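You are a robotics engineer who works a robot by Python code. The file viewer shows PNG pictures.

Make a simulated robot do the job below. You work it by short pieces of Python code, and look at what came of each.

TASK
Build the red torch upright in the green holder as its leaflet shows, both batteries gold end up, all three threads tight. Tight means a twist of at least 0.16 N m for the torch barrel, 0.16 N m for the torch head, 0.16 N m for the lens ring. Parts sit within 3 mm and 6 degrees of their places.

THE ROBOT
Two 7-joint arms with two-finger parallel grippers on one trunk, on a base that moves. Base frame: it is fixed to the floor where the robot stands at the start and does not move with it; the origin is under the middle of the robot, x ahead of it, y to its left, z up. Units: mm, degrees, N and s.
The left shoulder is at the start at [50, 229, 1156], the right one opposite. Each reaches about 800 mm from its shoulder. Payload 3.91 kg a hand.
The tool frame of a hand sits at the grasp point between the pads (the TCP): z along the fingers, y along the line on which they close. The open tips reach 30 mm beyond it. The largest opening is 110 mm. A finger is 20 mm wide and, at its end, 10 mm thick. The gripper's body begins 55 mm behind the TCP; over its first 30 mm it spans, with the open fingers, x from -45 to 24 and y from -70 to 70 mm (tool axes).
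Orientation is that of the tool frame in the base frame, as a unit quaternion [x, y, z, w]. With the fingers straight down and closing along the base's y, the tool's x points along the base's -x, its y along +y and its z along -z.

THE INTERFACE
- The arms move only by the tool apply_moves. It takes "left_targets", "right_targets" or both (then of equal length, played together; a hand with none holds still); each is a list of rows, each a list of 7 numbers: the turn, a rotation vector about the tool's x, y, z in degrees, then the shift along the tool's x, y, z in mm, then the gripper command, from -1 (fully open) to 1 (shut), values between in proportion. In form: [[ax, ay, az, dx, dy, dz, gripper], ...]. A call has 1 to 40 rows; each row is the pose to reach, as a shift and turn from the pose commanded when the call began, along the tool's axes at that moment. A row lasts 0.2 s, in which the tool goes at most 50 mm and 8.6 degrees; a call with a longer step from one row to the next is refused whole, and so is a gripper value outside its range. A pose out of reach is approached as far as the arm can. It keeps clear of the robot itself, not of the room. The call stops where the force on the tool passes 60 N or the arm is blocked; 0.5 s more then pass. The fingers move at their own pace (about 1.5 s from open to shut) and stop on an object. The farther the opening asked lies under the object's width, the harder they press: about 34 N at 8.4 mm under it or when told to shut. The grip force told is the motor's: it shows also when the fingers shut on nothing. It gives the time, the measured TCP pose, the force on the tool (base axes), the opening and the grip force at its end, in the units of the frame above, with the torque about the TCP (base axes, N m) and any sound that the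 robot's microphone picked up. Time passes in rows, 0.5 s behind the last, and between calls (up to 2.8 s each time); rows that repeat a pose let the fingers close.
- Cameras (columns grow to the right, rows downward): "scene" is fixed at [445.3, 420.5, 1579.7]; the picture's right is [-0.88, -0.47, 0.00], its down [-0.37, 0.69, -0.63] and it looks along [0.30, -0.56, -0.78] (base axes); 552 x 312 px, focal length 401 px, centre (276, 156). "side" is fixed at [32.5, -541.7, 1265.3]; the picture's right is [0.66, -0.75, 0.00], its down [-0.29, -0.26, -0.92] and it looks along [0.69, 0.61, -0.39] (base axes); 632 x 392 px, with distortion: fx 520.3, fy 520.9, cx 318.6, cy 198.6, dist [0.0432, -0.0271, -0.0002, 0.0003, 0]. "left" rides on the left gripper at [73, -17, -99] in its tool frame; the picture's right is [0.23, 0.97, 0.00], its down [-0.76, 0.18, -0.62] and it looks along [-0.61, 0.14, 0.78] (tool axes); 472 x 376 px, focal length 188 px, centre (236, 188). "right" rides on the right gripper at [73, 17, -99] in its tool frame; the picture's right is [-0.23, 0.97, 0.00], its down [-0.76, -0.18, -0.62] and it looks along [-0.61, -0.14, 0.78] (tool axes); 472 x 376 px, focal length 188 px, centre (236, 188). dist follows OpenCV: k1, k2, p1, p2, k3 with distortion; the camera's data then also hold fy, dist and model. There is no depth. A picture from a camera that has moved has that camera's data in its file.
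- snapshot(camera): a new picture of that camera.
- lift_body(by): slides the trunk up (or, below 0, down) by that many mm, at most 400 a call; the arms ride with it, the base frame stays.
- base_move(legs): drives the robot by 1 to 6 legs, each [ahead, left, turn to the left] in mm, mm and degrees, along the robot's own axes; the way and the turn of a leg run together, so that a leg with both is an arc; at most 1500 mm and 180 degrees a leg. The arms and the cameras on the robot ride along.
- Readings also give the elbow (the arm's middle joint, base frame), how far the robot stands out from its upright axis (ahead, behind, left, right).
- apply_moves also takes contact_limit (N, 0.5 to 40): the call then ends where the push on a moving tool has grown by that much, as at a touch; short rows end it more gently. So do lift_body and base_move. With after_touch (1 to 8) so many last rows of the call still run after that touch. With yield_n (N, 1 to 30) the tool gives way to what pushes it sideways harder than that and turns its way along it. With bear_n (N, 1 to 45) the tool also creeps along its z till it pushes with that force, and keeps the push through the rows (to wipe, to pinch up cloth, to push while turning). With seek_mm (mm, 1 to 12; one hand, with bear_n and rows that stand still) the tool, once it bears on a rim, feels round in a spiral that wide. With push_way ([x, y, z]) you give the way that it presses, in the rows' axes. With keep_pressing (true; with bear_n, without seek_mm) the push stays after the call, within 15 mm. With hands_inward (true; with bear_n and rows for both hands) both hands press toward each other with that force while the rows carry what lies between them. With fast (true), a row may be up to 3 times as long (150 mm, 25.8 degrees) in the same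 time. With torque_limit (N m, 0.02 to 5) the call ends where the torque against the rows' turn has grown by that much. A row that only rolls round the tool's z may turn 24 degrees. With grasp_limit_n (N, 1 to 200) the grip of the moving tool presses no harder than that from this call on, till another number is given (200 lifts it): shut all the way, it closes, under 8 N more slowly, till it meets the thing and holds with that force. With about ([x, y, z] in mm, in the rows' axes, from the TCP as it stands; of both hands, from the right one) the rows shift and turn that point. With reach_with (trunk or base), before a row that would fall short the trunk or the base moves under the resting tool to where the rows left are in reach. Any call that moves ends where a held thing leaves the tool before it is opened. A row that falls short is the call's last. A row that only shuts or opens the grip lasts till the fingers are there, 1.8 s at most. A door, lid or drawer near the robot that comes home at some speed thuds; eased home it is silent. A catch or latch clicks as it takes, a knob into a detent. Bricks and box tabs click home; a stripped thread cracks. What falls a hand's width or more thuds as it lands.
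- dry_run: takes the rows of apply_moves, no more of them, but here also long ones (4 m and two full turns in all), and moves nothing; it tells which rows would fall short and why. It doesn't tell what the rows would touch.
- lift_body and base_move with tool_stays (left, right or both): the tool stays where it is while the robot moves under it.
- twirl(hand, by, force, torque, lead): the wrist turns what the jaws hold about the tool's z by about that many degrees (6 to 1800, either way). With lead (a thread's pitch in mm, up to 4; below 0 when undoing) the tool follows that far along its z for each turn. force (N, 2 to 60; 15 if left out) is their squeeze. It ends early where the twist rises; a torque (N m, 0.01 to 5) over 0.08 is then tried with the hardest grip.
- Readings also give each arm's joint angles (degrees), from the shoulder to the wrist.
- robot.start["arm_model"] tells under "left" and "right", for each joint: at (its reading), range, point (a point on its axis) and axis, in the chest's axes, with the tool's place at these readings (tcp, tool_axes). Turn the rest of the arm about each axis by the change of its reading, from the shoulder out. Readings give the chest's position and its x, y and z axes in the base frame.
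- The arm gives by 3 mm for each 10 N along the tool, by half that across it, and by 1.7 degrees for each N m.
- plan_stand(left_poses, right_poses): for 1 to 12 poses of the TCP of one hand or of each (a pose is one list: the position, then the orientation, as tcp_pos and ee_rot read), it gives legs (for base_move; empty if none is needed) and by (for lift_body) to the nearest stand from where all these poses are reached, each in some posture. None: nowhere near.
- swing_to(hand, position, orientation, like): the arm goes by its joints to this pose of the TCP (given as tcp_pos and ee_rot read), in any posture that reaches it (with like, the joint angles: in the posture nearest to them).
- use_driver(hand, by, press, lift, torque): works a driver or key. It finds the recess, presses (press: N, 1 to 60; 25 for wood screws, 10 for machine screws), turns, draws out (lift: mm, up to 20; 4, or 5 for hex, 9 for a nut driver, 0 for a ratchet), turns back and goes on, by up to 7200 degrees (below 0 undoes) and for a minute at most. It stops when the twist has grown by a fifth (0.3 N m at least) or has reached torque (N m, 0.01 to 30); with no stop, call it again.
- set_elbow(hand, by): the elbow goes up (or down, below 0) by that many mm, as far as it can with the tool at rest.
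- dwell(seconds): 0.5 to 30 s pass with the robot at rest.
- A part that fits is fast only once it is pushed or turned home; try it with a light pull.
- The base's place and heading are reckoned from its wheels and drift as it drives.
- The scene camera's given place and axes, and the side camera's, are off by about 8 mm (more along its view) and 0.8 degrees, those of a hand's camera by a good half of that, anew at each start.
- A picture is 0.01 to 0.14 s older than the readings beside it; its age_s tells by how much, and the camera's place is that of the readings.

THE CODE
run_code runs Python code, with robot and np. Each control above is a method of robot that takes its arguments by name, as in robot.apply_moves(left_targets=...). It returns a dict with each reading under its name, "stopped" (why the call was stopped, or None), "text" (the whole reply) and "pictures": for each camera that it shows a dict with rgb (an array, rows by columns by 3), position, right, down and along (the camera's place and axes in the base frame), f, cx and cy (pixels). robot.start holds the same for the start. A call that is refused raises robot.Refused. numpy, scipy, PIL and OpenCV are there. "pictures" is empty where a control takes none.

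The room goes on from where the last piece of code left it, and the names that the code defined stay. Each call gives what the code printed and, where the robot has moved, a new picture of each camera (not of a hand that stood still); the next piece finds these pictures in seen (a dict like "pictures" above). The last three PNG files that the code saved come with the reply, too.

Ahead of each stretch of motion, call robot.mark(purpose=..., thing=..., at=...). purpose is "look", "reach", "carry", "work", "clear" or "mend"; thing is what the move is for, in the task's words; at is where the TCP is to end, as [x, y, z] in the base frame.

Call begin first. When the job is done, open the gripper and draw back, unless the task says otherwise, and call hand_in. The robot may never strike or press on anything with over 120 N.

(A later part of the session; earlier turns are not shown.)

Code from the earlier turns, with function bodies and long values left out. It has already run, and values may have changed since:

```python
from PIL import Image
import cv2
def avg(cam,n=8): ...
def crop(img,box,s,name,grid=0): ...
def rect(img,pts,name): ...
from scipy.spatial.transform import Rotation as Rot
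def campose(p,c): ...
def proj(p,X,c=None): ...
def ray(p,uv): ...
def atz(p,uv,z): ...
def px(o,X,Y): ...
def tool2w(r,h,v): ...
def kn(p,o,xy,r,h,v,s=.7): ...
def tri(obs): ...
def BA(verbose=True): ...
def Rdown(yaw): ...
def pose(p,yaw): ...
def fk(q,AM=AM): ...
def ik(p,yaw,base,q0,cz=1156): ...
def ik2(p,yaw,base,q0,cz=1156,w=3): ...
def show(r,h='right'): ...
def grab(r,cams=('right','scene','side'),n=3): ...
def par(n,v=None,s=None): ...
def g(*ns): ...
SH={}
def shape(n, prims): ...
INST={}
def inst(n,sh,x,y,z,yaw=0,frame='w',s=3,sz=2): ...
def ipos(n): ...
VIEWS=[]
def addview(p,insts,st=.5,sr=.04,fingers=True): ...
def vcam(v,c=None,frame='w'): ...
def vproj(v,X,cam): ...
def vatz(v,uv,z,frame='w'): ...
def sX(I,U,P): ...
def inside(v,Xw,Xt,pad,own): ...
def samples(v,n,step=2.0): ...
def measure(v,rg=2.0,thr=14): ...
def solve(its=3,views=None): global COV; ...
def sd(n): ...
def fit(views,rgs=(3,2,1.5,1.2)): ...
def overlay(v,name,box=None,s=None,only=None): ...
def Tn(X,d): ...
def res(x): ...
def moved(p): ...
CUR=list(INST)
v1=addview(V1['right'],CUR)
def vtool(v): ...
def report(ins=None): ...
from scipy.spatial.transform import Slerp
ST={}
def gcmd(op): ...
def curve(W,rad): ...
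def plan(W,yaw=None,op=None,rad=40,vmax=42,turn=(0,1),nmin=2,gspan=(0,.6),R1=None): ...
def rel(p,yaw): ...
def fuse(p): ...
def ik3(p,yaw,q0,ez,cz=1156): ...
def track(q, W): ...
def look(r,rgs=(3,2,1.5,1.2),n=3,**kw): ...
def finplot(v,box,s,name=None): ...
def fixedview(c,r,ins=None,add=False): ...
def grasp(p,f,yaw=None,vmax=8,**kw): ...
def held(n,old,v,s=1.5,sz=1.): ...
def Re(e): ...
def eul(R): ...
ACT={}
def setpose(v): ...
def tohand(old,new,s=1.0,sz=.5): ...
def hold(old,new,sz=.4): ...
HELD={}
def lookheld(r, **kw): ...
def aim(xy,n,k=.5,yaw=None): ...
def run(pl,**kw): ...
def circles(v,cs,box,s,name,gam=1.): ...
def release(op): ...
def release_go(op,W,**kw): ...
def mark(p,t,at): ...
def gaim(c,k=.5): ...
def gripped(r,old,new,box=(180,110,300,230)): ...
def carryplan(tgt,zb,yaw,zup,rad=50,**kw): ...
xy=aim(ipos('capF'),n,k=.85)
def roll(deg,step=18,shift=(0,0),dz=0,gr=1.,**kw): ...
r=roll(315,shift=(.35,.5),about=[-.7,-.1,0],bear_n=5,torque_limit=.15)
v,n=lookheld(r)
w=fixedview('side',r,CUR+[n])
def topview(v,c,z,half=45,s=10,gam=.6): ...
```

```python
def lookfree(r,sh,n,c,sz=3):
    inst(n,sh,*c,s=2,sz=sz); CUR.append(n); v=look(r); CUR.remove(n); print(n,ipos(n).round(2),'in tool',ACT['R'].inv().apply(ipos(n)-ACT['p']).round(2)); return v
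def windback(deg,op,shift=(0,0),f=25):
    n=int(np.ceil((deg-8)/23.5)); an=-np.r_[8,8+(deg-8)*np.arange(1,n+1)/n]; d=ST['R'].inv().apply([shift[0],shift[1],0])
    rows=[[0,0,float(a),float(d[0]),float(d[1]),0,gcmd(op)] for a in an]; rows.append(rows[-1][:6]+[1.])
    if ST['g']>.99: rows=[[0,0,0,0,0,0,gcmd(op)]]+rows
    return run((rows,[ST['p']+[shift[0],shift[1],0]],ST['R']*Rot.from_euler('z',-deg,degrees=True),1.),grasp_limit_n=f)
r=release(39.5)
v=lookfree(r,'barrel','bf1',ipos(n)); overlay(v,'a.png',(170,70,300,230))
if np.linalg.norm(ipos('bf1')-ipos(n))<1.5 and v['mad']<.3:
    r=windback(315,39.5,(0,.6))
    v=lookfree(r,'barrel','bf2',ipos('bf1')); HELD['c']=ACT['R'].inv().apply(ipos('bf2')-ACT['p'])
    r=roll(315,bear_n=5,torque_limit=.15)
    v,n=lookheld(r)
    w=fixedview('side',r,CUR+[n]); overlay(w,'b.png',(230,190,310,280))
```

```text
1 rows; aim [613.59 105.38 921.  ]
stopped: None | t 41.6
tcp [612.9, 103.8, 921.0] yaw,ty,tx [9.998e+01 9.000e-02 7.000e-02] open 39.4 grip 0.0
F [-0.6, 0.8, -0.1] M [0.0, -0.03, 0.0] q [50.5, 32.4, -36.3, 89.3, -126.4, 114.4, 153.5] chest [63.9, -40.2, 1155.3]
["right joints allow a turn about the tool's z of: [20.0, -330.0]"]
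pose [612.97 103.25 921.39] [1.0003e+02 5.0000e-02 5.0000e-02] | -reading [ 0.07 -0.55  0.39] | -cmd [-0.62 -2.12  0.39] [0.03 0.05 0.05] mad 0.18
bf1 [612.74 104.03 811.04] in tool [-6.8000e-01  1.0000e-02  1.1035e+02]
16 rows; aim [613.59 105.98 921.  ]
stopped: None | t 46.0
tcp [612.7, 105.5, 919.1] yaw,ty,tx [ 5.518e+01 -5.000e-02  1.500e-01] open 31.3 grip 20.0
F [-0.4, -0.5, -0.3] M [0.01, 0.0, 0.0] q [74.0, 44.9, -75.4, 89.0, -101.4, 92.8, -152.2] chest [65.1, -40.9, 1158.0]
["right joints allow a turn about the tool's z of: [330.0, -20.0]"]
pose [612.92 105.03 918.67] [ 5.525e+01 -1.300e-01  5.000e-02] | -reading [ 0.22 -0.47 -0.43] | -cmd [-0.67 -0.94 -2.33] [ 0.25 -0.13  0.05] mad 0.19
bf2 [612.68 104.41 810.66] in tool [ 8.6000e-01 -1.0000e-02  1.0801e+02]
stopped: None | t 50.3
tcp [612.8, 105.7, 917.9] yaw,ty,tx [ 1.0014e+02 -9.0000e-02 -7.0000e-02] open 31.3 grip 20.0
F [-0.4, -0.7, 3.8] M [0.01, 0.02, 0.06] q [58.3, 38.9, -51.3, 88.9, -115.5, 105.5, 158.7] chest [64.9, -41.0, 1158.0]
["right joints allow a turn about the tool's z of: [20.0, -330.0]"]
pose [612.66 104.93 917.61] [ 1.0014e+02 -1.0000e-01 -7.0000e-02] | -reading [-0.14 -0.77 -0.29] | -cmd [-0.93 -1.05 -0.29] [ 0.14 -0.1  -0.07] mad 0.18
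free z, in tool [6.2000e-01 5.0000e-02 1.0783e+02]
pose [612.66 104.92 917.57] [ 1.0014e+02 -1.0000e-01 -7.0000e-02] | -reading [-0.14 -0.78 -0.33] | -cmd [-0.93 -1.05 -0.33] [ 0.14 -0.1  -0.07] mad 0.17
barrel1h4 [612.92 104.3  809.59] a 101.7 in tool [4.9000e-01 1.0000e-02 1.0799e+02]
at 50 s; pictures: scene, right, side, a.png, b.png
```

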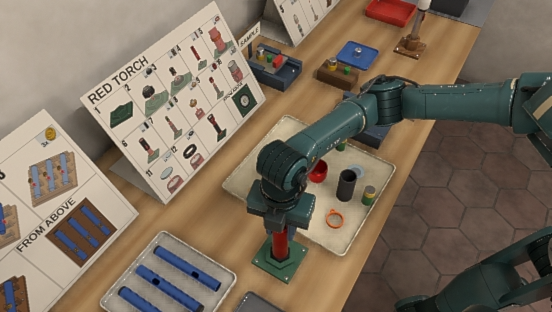

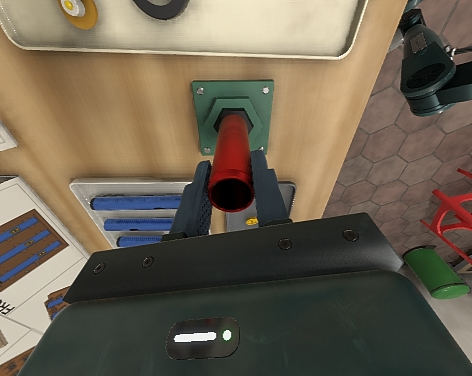

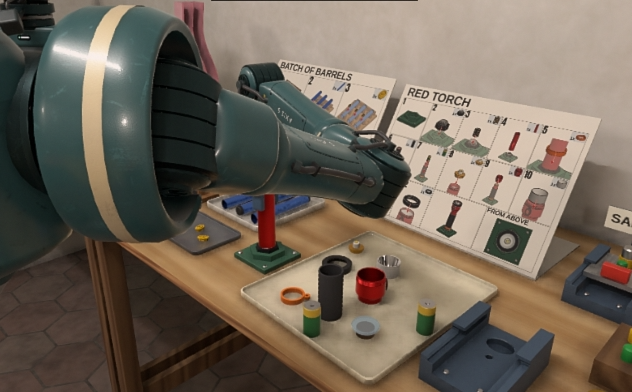

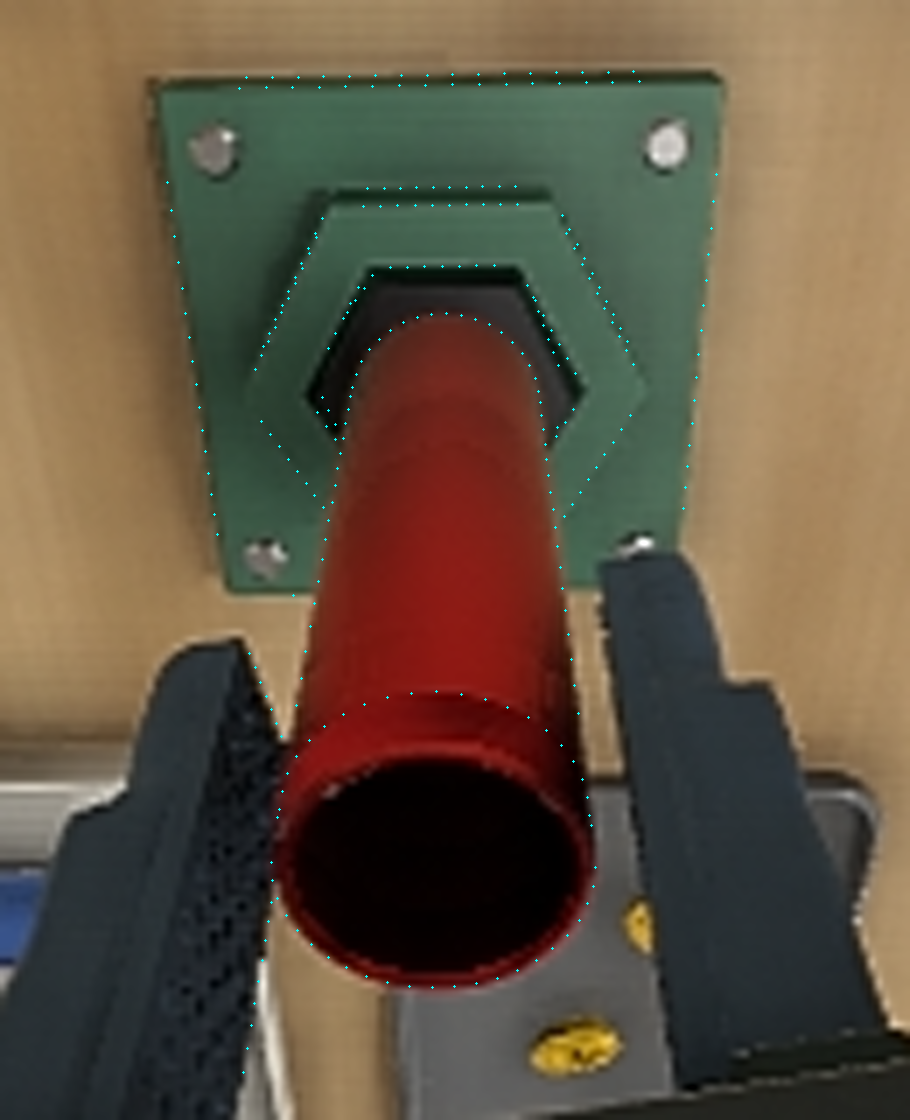

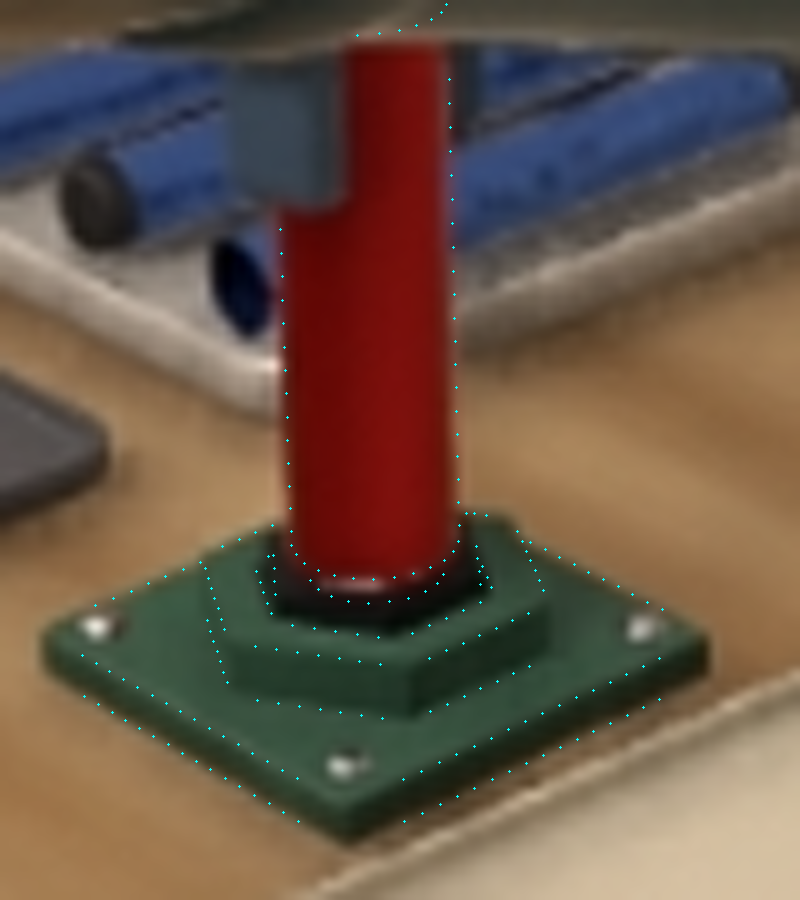

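```python
def twirl(by,lead,torque,force=15):
    r=robot.twirl(hand='right',by=by,force=force,torque=torque,lead=lead); show(r)
    print([l for l in r['text'].split('\n') if not l.startswith(('left_','right_','time_s','trunk','robot x','stands','chest'))])
    ST['R']=Rdown(eul(Rot.from_quat(r['right_ee_rot']))[0]); ST['p']=np.array([*ST['p'][:2],r['right_tcp_pos'][2]]); ST['g']=gcmd(r['right_opening'])
    return r
r=twirl(1800,1.5,.22)
v=lookfree(r,'barrel','bf3',(612.9,104.4,r['right_tcp_pos'][2]-108)); overlay(v,'a.png',(170,70,300,230))
w=fixedview('side',r,CUR+['bf3']); overlay(w,'b.png',(230,190,310,280))
```

```text
stopped: the twist at the wrist rose to the torque asked for | t 78.7
tcp [612.0, 104.6, 915.1] yaw,ty,tx [-1.1284e+02 -6.0000e-02 -5.1000e-01] open 48.5 grip 0.2
F [-1.0, 0.1, 0.2] M [0.01, 0.01, 0.02] q [68.1, 43.4, -67.1, 88.8, -106.1, 97.3, 14.8] chest [65.2, -40.9, 1158.0]
['fingers rolled: 452.0', 'strokes: 5', 'stopped: the twist at the wrist rose to the torque asked for']
pose [613.01 104.77 915.61] [-1.1282e+02 -8.0000e-02 -4.2000e-01] | -reading [1.01 0.17 0.51] | -cmd [-0.58 -1.2   0.51] [ 0.02 -0.08 -0.42] mad 0.19
bf3 [613.53 105.61 807.74] in tool [  1.64  -0.29 107.86]
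at 79 s; pictures: scene, right, side, a.png, b.png
```

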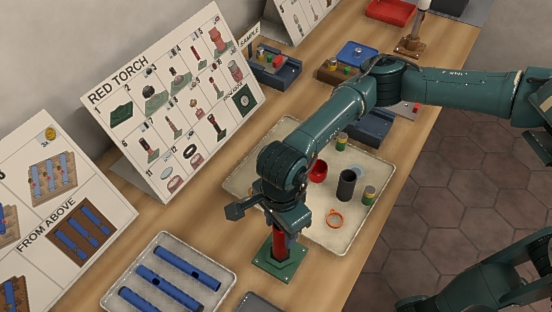

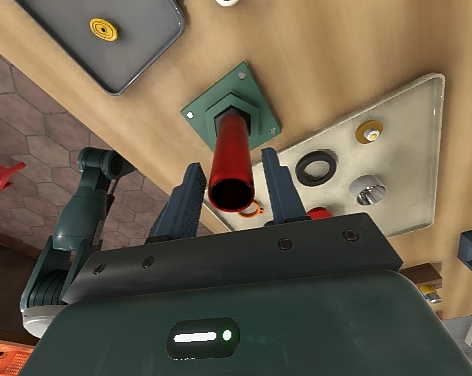

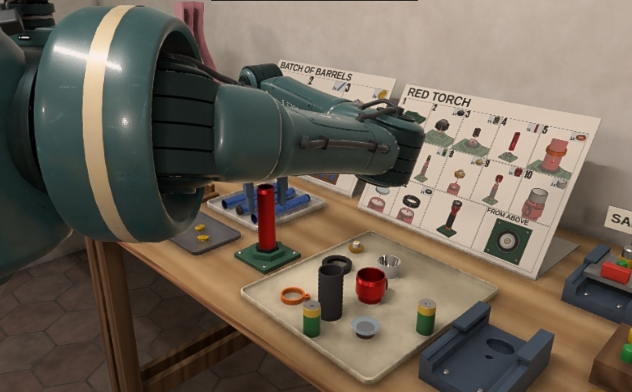

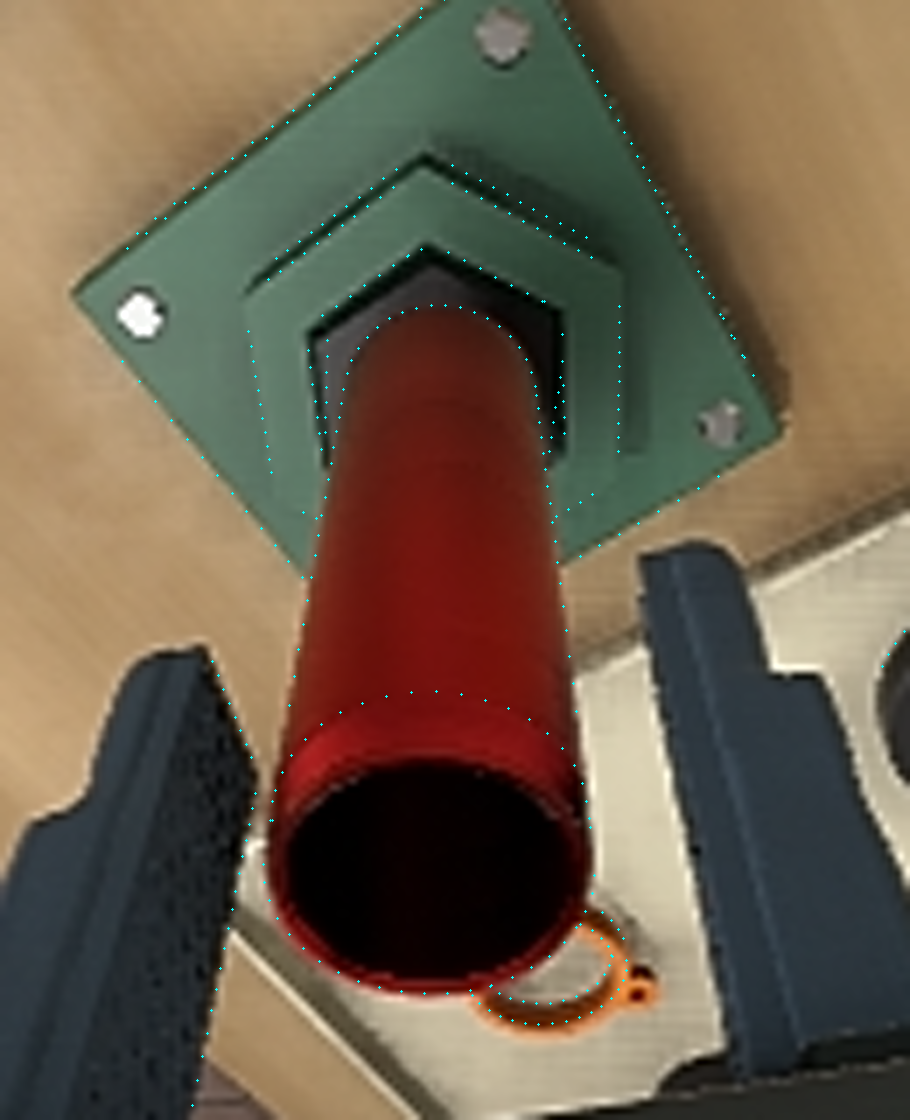

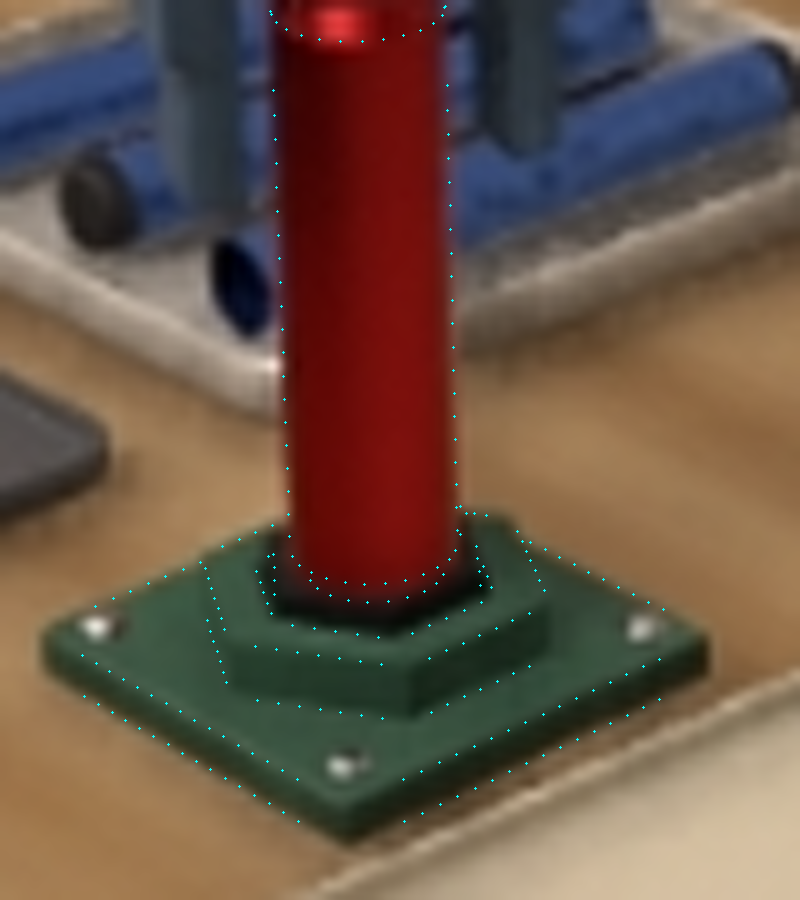

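```python
ws=fixedview('side',r,CUR+['bf3']); wc=fixedview('scene',r,CUR+['bf3'])
def zoom(v,box,s,gam=.6):
    x0,y0,x1,y1=box; im=cv2.resize(v['p']['rgb'][y0:y1,x0:x1],None,fx=s,fy=s,interpolation=cv2.INTER_CUBIC); return (255*(im/255.)**gam).astype(np.uint8)
Image.fromarray(np.hstack([zoom(ws,(245,225,290,270),16),zoom(wc,(258,228,303,273),16)])).save('a.png')
overlay(ws,'b.png',(240,170,300,270),12)
print(ws['p']['rgb'][244:256,267]); print(vproj(ws,np.array([[613.3-10.4,104.8-11.5,z] for z in (804,807.7)]),vcam(ws)))
w=[w for w in VIEWS if 'cap1' in w['insts']][0]; c=ipos('cap1')
for z in (14,15,16,17): print(z,[np.linalg.norm(vatz(w,px((180,110,10),*xy),c[2]+z)[:2]-c[:2]).round(2) for xy in [(570,320),(313,407)]])
circles(w,[(c[0],c[1],c[2]+z,13) for z in (15,23)],(205,125,265,190),16,'c.png',.6)
```

```text
[[114  14  10]
 [111  14  10]
 [105  12   8]
 [100  12   9]
 [ 90  15  13]
 [ 70  21  19]
 [ 41  18  17]
 [ 22  17  15]
 [ 16  21  16]
 [ 36  52  40]
 [ 63  87  71]
 [ 58  85  67]]
[[267.69009859 250.34642415]
 [267.63882442 248.57553746]]
14 [np.float64(20.86), np.float64(21.11)]
15 [np.float64(21.31), np.float64(21.33)]
16 [np.float64(21.77), np.float64(21.56)]
17 [np.float64(22.23), np.float64(21.8)]
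at 79 s; pictures: a.png, b.png, c.png
```

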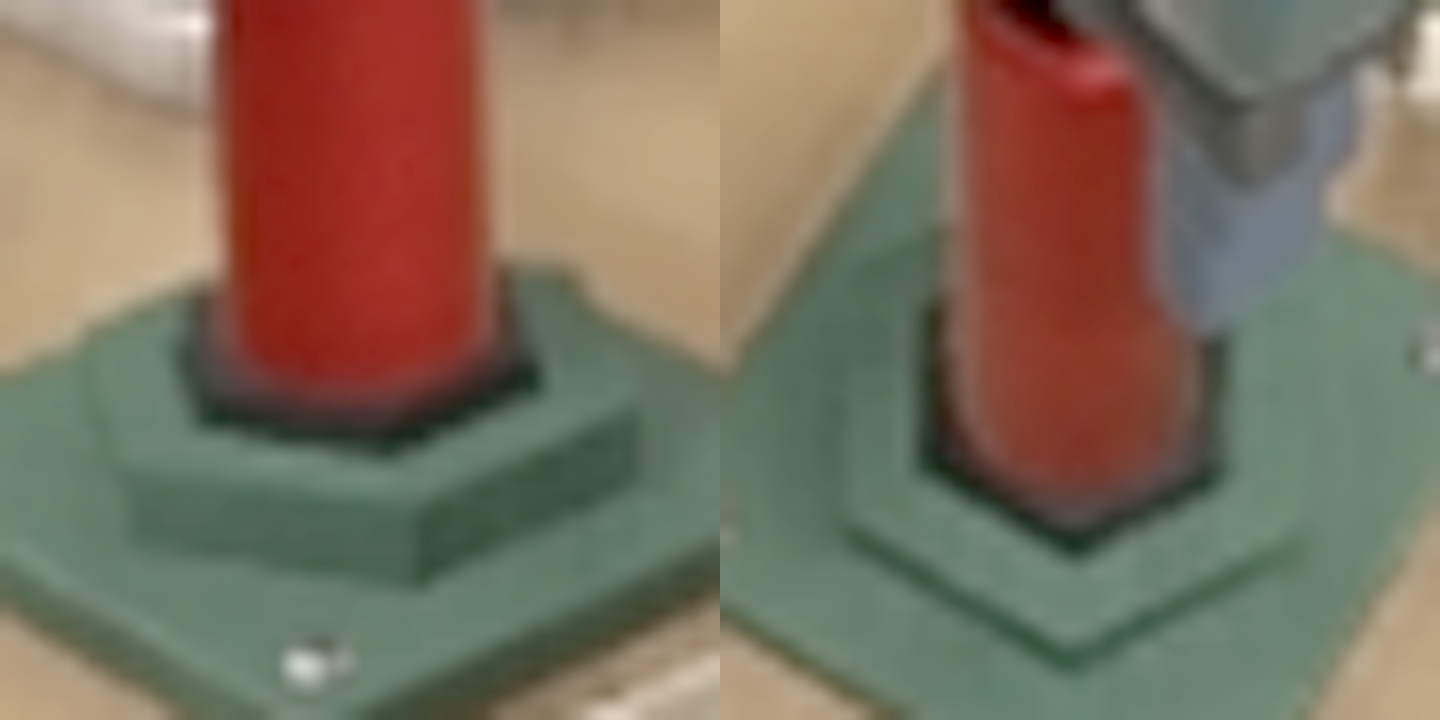

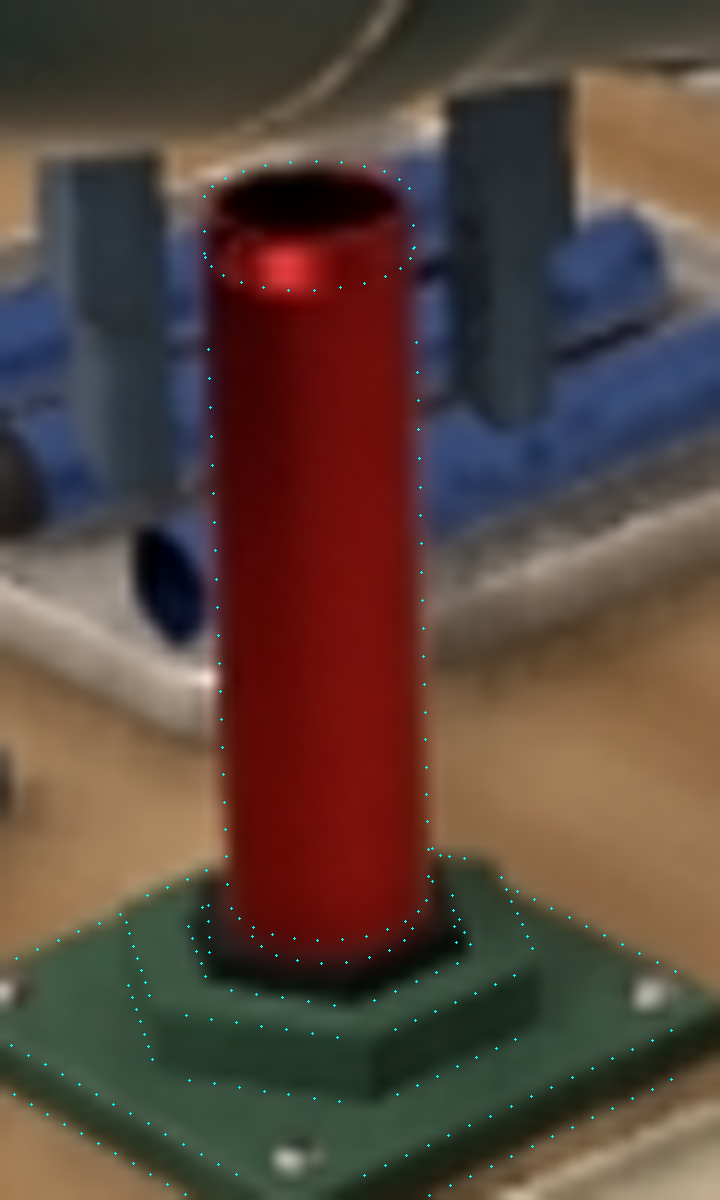

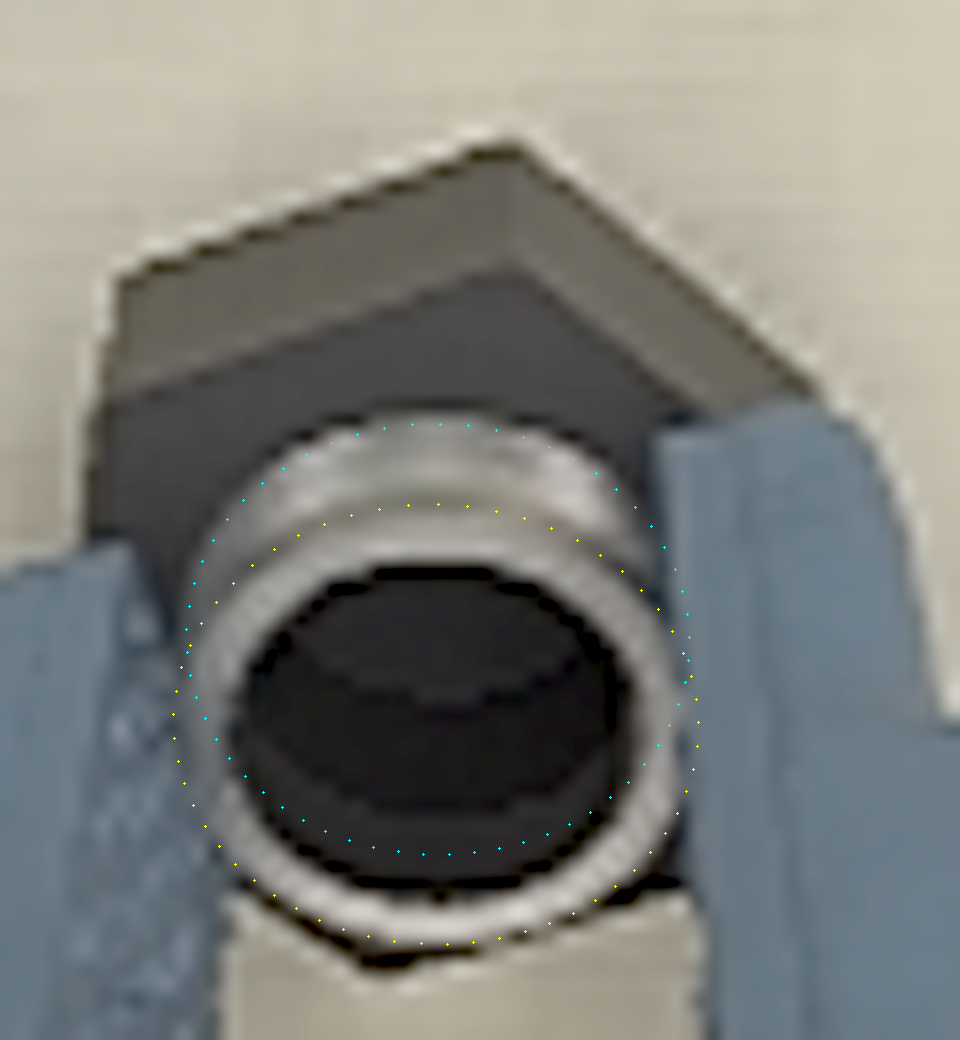

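```python
inst('barrelF','barrel',613.3,105.1,806.5,s=1.5,sz=1.5); CUR.append('barrelF')
c=ipos('ring0'); e1=vatz(v1,px((50,10,7),1031,583),c[2]+5)-c; e2=vatz(v,px((170,70,7),640,990),c[2]+5)-c
print(e1,e2,np.degrees(np.arctan2(e1[1],e1[0])),np.degrees(np.arctan2(e2[1],e2[0])))
eye=np.degrees(np.arctan2(e1[1],e1[0]))
mark('reach','orange lanyard ring',(c[0],c[1],816))
pl=plan([(*ST['p'][:2],990),(c[0],c[1],975),(c[0],c[1],828)],yaw=eye,op=55,rad=[32,70],turn=(.1,.75),gspan=(.15,1)); print(robot.dry_run(right_targets=pl[0])['text'])
r=run(pl); v=look(r); report(['ring0','barrelF']); overlay(v,'a.png',(150,90,320,230))
```

```text
[ 14.60617934 -19.43904547   5.        ] [ 15.39909531 -19.24988658   5.        ] -53.07940157787576 -51.34166902725335
every row is in reach
16 rows; aim [545.78 -29.11 828.  ]
stopped: None | t 82.2
tcp [543.8, -30.5, 828.1] yaw,ty,tx [-52.98  -0.1   -0.31] open 55.4 grip 0.1
F [-0.2, 0.4, 0.1] M [0.0, 0.0, -0.02] q [54.0, 68.2, -75.2, 116.3, -110.2, 79.3, -37.8] chest [65.2, -40.9, 1158.1]
["right joints allow a turn about the tool's z of: [210.0, -130.0]"]
pose [543.16 -30.03 828.69] [-5.306e+01 -4.000e-02 -2.900e-01] | -reading [-0.64  0.47  0.59] | -cmd [-2.61 -0.92  0.69] [ 0.02 -0.04 -0.29] mad 0.19
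cam [ 3.   -4.06 -6.64 -0.25  0.03 -0.11] [0.08, 0.16, 0.23, 0.02, 0.03, 0.03] f -0.0002 fin [ 0.71 29.41] tray 784.55 0.23
ring0 [545.88 -29.03 784.55] sd 0.14 0.15 0.23 a 4.1 {'r0': 20.03, 'z0': 3.93, 'h0': 16.69}
barrelF [612.89 104.49 806.02] sd 0.93 0.46 1.16 a 0.0 {'r0': 15.6, 'z0': 108.17, 'h0': 13.5, 'r1': 15.46, 'z1': 116.38}
at 82 s; pictures: scene, right, side, a.png
```

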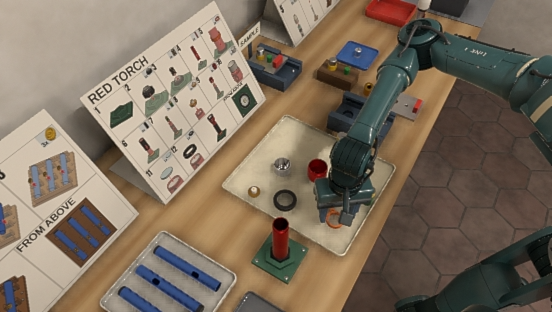

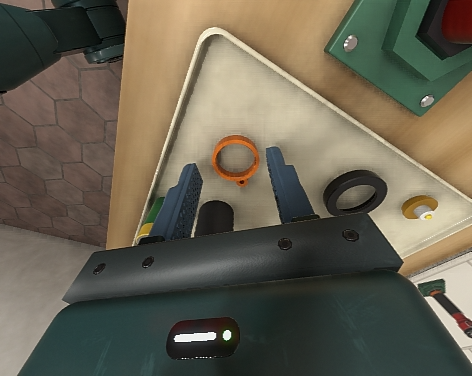

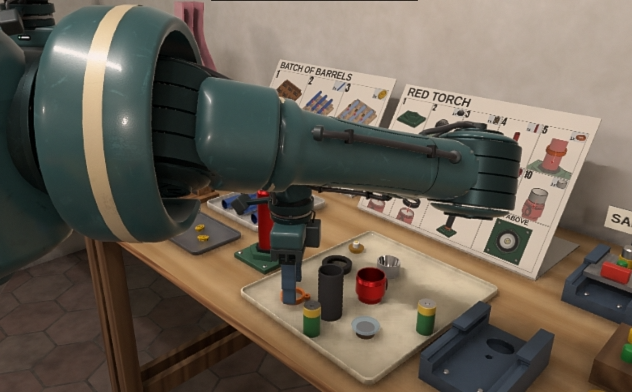

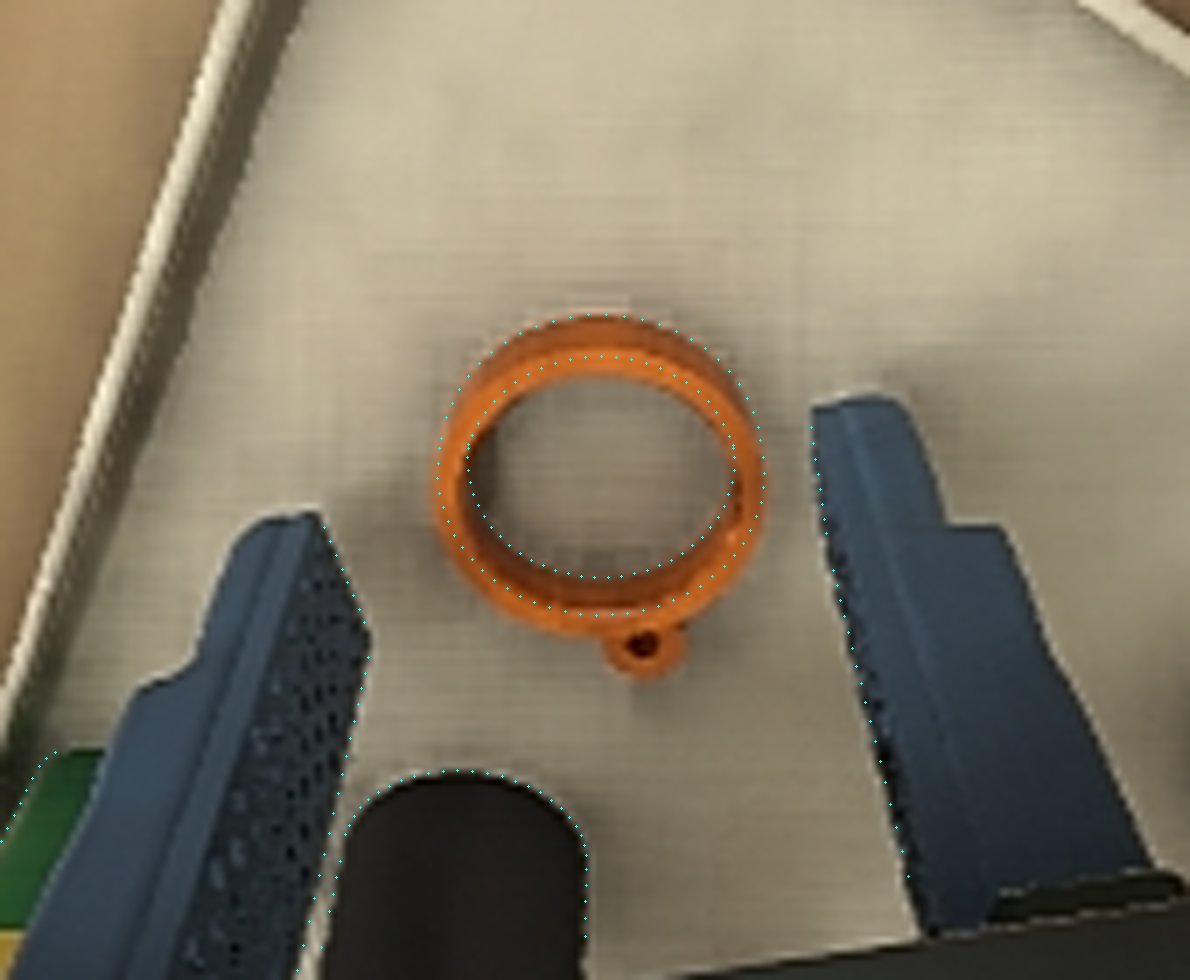

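```python
SH['ring2']=None; shape('ringB',[(0,20,8,16.7)]); INST['ring0']['sh']='ringB'
shape('bezB',[(0,26.8,11.5,19)]); INST['bez0']['sh']='bezB'
fit(VIEWS,(1.5,1.2)); setpose(v); report(['ring0','bez0','sleeve0'])
def resync(k=.75):
    ST['p']=ST['p']+k*(ACT['p']-ST['p']); ST['R']=Slerp([0,1],Rot.concatenate([ST['R'],ACT['R']]))(k)
resync(.8)
e=vatz(v,px((150,90,7),643,646),g('tray')+7)-ipos('ring0'); eye=np.degrees(np.arctan2(e[1],e[0])); print(e,eye)
r=grasp((*gaim(ipos('ring0')),816.0),15,yaw=-53)
v=gripped(r,'ring0','ring1',(170,110,300,230))
```

```text
pose [543.17 -29.95 828.55] [-5.308e+01 -5.000e-02 -2.900e-01] | -reading [-0.63  0.55  0.45] | -cmd [-2.6  -0.84  0.55] [-0.   -0.05 -0.29] mad 0.19
cam [ 3.   -4.07 -6.53 -0.24  0.02 -0.11] [0.08, 0.15, 0.23, 0.02, 0.03, 0.03] f -0.0003 fin [ 0.7  29.47] tray 784.42 0.22
ring0 [545.77 -29.21 784.42] sd 0.14 0.15 0.22 a -0.0 {'r0': 20.16, 'z0': 7.83, 'h0': 16.57}
bez0 [668.64 -19.22 784.42] sd 0.14 0.12 0.22 a -0.2 {'r0': 27.17, 'z0': 10.83, 'h0': 18.18}
sleeve0 [ 554.89 -102.66  784.42] sd 0.15 0.15 0.22 a 0.0 {'r0': 19.22, 'z0': 77.23, 'h0': 19.35}
[ 14.36928107 -18.29866979   7.        ] -51.858739409613705
3 rows; aim [546.03 -29.13 816.  ]
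stopped: None | t 84.3
tcp [545.4, -29.9, 815.9] yaw,ty,tx [-52.98  -0.1   -0.31] open 39.3 grip 12.7
F [-0.1, -0.4, -0.2] M [-0.03, 0.0, 0.01] q [53.0, 67.3, -75.7, 114.5, -111.2, 78.0, -38.5] chest [65.2, -40.9, 1158.1]
["right joints allow a turn about the tool's z of: [210.0, -130.0]"]
pose [546.35 -29.1  816.66] [-53.06  -0.11  -0.3 ] | -reading [0.95 0.8  0.76] | -cmd [0.33 0.02 0.66] [-0.06 -0.11 -0.3 ] mad 0.17
cam [ 2.99 -4.02 -6.7  -0.23  0.03 -0.11] [0.08, 0.15, 0.23, 0.02, 0.03, 0.03] f 0.0001 fin [ 0.72 29.43] tray 784.5 0.23
ring1 [546.27 -28.85 784.5 ] sd 0.17 0.18 0.23 a -0.1 {'r0': 20.2, 'z0': 7.74, 'h0': 16.55}
held [ 0.43  0.14 32.16] 53.0
at 84 s; pictures: scene, right, side, a.png
```

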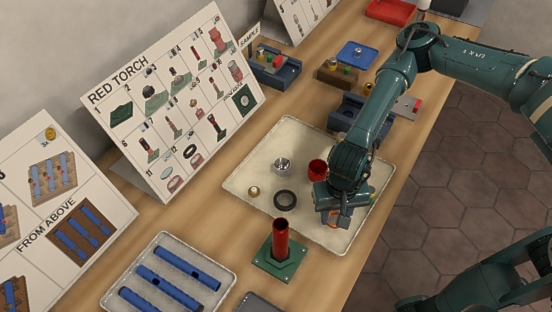

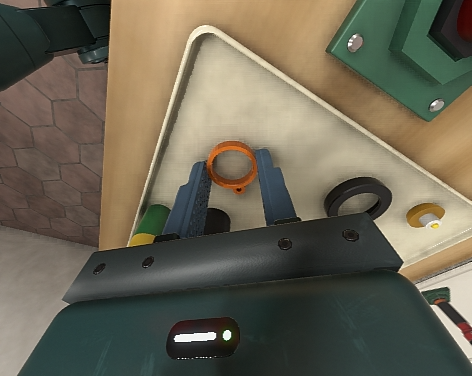

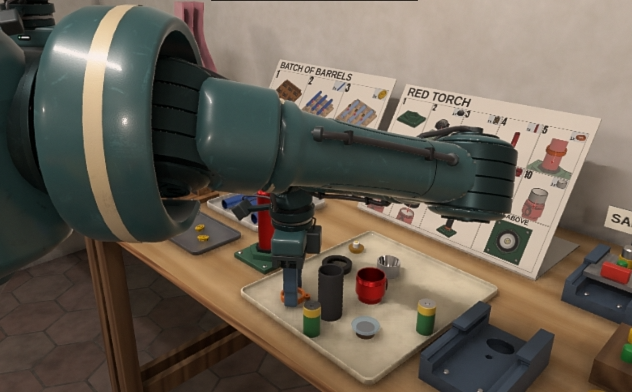

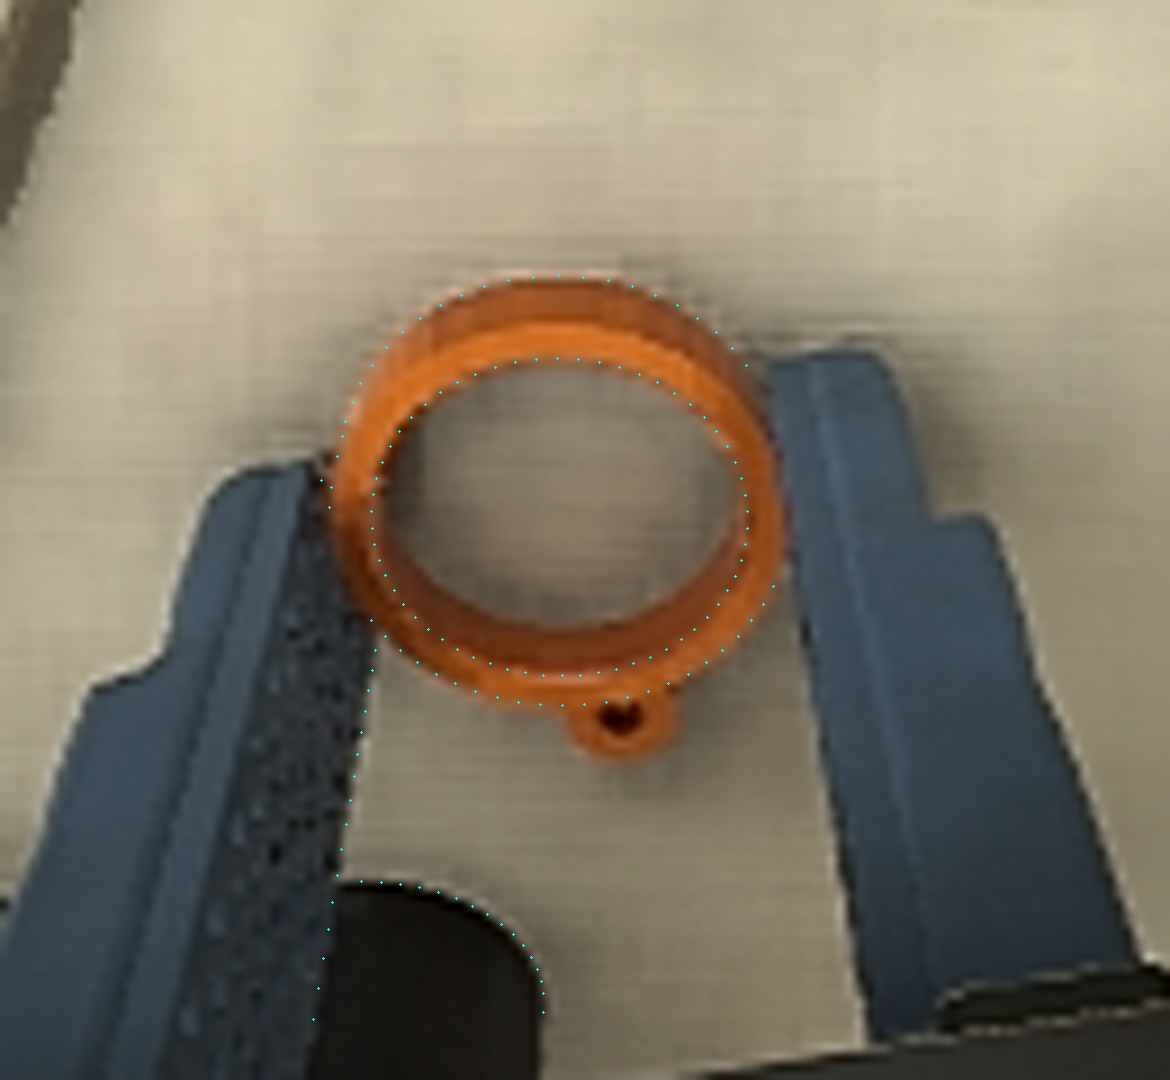

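```python
shape('sleeveB',[(0,19,80,0)]); INST['sleeve0']['sh']='sleeveB'; fit(VIEWS,(1.5,1.2))
e=vatz(v,px((170,110,9),621,717),g('tray')+7)-ipos('ring1'); eyerel=np.degrees(np.arctan2(e[1],e[0]))-eul(ACT['R'])[0]; print(eyerel)
mark('carry','orange lanyard ring',(613.2,105,875))
r=run(carryplan((613.2,105.5),927.5,g('H.a')-eyerel,(995,985),rad=[70,25],turn=(.25,.9)))
v,n=lookheld(r); report(['barrelF','sleeve0']); overlay(v,'a.png',(170,70,300,210))
w=fixedview('scene',r,CUR+[n]); overlay(w,'b.png',(245,190,325,290))
```

```text
1.1684676426060463
dry: every row is in reach
14 rows; aim [613.62 105.48 959.66]
stopped: None | t 87.4
tcp [614.6, 106.2, 960.3] yaw,ty,tx [-3.32 -0.11 -0.  ] open 39.2 grip 12.6
F [-0.9, -0.3, -0.8] M [0.0, -0.02, -0.03] q [74.5, 43.8, -68.4, 89.2, -101.6, 100.5, -93.8] chest [65.2, -40.9, 1158.1]
["right joints allow a turn about the tool's z of: [270.0, -80.0]"]
pose [613.97 106.56 960.75] [-3.43 -0.18 -0.1 ] | -reading [-0.63  0.36  0.45] | -cmd [0.34 1.09 1.09] [-0.08 -0.18 -0.1 ] mad 0.18
free z, in tool [ 0.16  0.05 32.57]
pose [613.96 106.56 960.78] [-3.43 -0.18 -0.1 ] | -reading [-0.64  0.36  0.48] | -cmd [0.33 1.09 1.12] [-0.08 -0.18 -0.1 ] mad 0.17
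ring1h1 [613.73 106.62 928.59] a 49.7 in tool [ 0.33  0.09 32.19]
cam [ 2.97 -3.99 -6.81 -0.23  0.03 -0.11] [0.08, 0.15, 0.21, 0.02, 0.03, 0.03] f 0.0005 fin [ 0.73 29.43] tray 784.54 0.2
barrelF [613.82 104.43 805.31] sd 0.34 0.18 0.39 a 0.0 {'r0': 15.6, 'z0': 108.19, 'h0': 13.5, 'r1': 15.43, 'z1': 116.47}
sleeve0 [ 554.79 -102.74  784.54] sd 0.14 0.15 0.2 a 0.1 {'r0': 19.19, 'z0': 78.41}
at 87 s; pictures: scene, right, side, a.png, b.png
```

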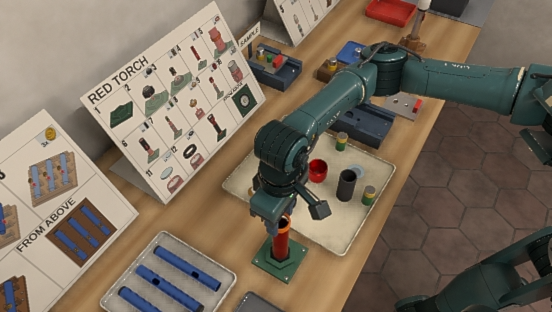

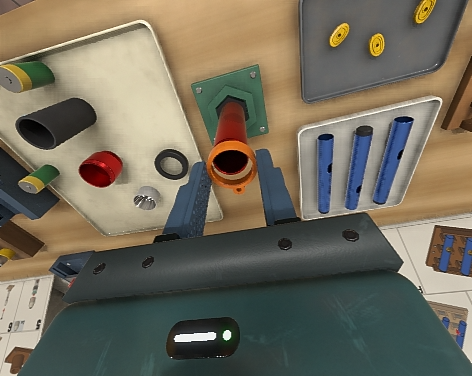

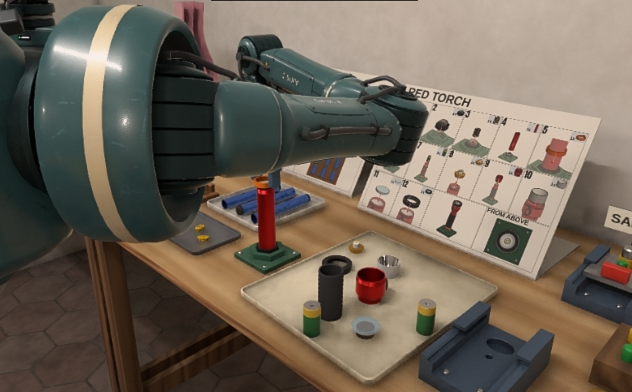

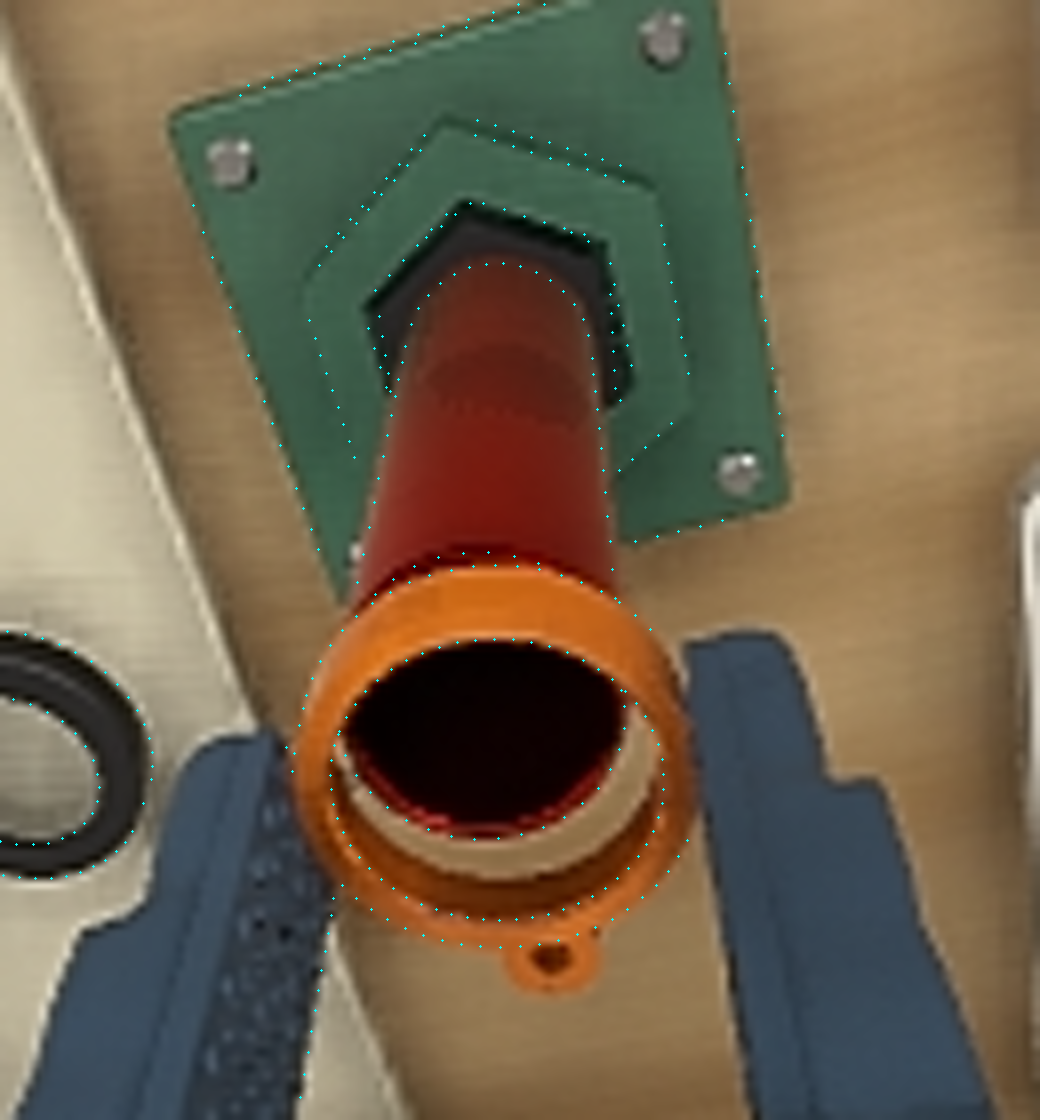

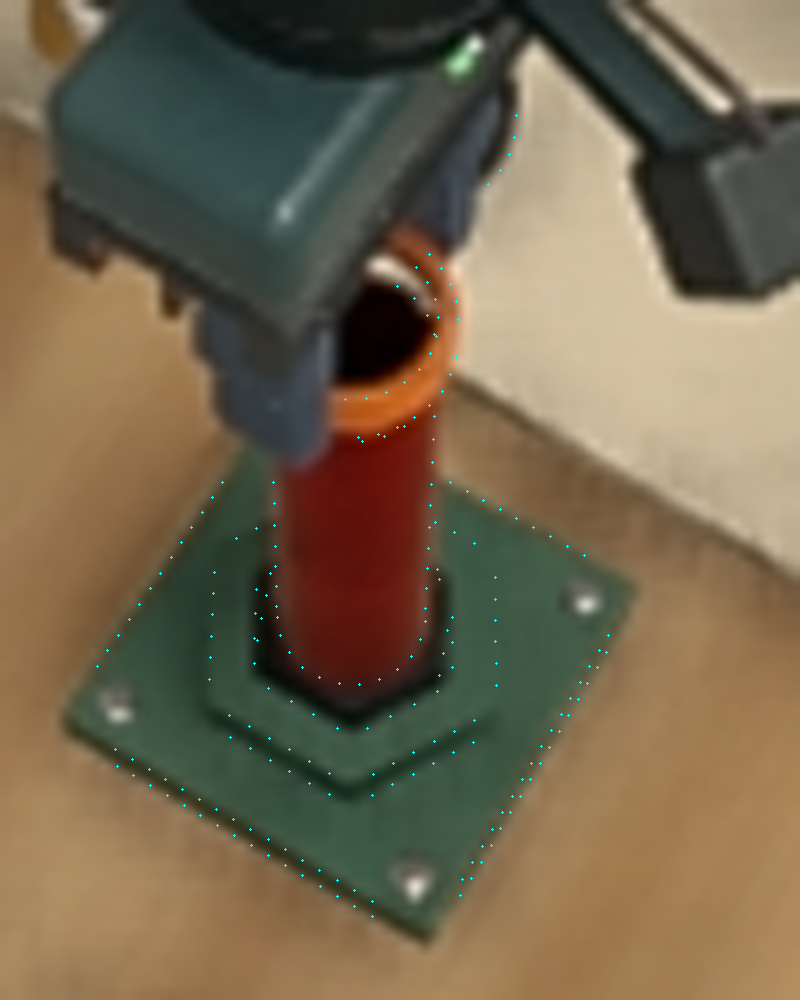

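```python
def merge(a,b):
    ws=[w for w in VIEWS if a in w['insts']]
    for w in ws: w['insts']=[b if x==a else x for x in w['insts']]
    return ws
ws=merge('bf3','barrelF'); fit(ws+[v],(2,1.5,1.2)); report(['barrelF','H']); setpose(v); print(ipos(n))
xy=aim(ipos('barrelF'),n,k=.8)
def slide(xy,z1,z2,fast=5,slow=2.5):
    # centre while sinking the first 2.5 mm, go slowly to z1, then on to z2
    z0=ST['p'][2]; zs=list(np.linspace(z0,z1,int(np.ceil((z0-z1)/slow))+1)[1:])
    if z2<z1: zs+=list(np.linspace(z1,z2,int(np.ceil((z1-z2)/fast))+1)[1:])
    Pp=np.array([[xy[0],xy[1],z] for z in zs])
    return [[0,0,0,*map(float,ST['R'].inv().apply(p-ST['p'])),ST['g']] for p in Pp],Pp,ST['R'],ST['g']
r=run(slide(xy,948,872),contact_limit=4)
v,n=lookheld(r); overlay(v,'a.png',(170,70,300,250))
```

```text
cam [ 3.01 -3.94 -6.91 -0.23  0.02 -0.11] [0.08, 0.14, 0.21, 0.02, 0.03, 0.03] f 0.0006 fin [ 0.73 29.33] tray 784.68 0.2
barrelF [613.17 104.85 805.66] sd 0.17 0.16 0.24 a -4.0 {'r0': 15.69, 'z0': 108.3, 'h0': 13.5, 'r1': 15.64, 'z1': 116.21}
H [612.83 105.01 780.85] sd 0.14 0.13 0.23 a -2.2 {'r0': 63.34, 'z0': 8.65, 'r1': 34.57, 'z1': 19.95, 'h1': 23.99}
pose [613.98 106.68 960.63] [-3.43 -0.18 -0.13] | -reading [-0.62  0.48  0.33] | -cmd [0.36 1.21 0.97] [-0.08 -0.18 -0.13] mad 0.18
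[613.73089874 106.74440241 928.58455237]
21 rows; aim [613.16 103.81 872.  ]
stopped: None | t 92.0
tcp [613.9, 101.7, 872.2] yaw,ty,tx [-3.55 -0.23 -0.12] open 39.2 grip 12.7
F [-0.4, 1.1, -0.2] M [0.05, -0.02, -0.03] q [66.1, 43.9, -72.0, 87.4, -107.1, 90.2, -95.1] chest [65.2, -40.9, 1158.1]
["right joints allow a turn about the tool's z of: [280.0, -70.0]"]
pose [613.23 102.09 871.42] [-3.49 -0.12 -0.07] | -reading [-0.67  0.39 -0.78] | -cmd [ 0.08 -1.73 -0.58] [-0.14 -0.12 -0.07] mad 0.15
free z, in tool [ 0.55 -0.   31.93]
pose [613.23 102.09 871.42] [-3.49 -0.12 -0.07] | -reading [-0.67  0.39 -0.78] | -cmd [ 0.08 -1.72 -0.58] [-0.14 -0.12 -0.07] mad 0.14
ring1h2 [612.85 102.04 839.24] a 49.4 in tool [ 0.45 -0.04 32.17]
at 92 s; pictures: scene, right, side, a.png
```

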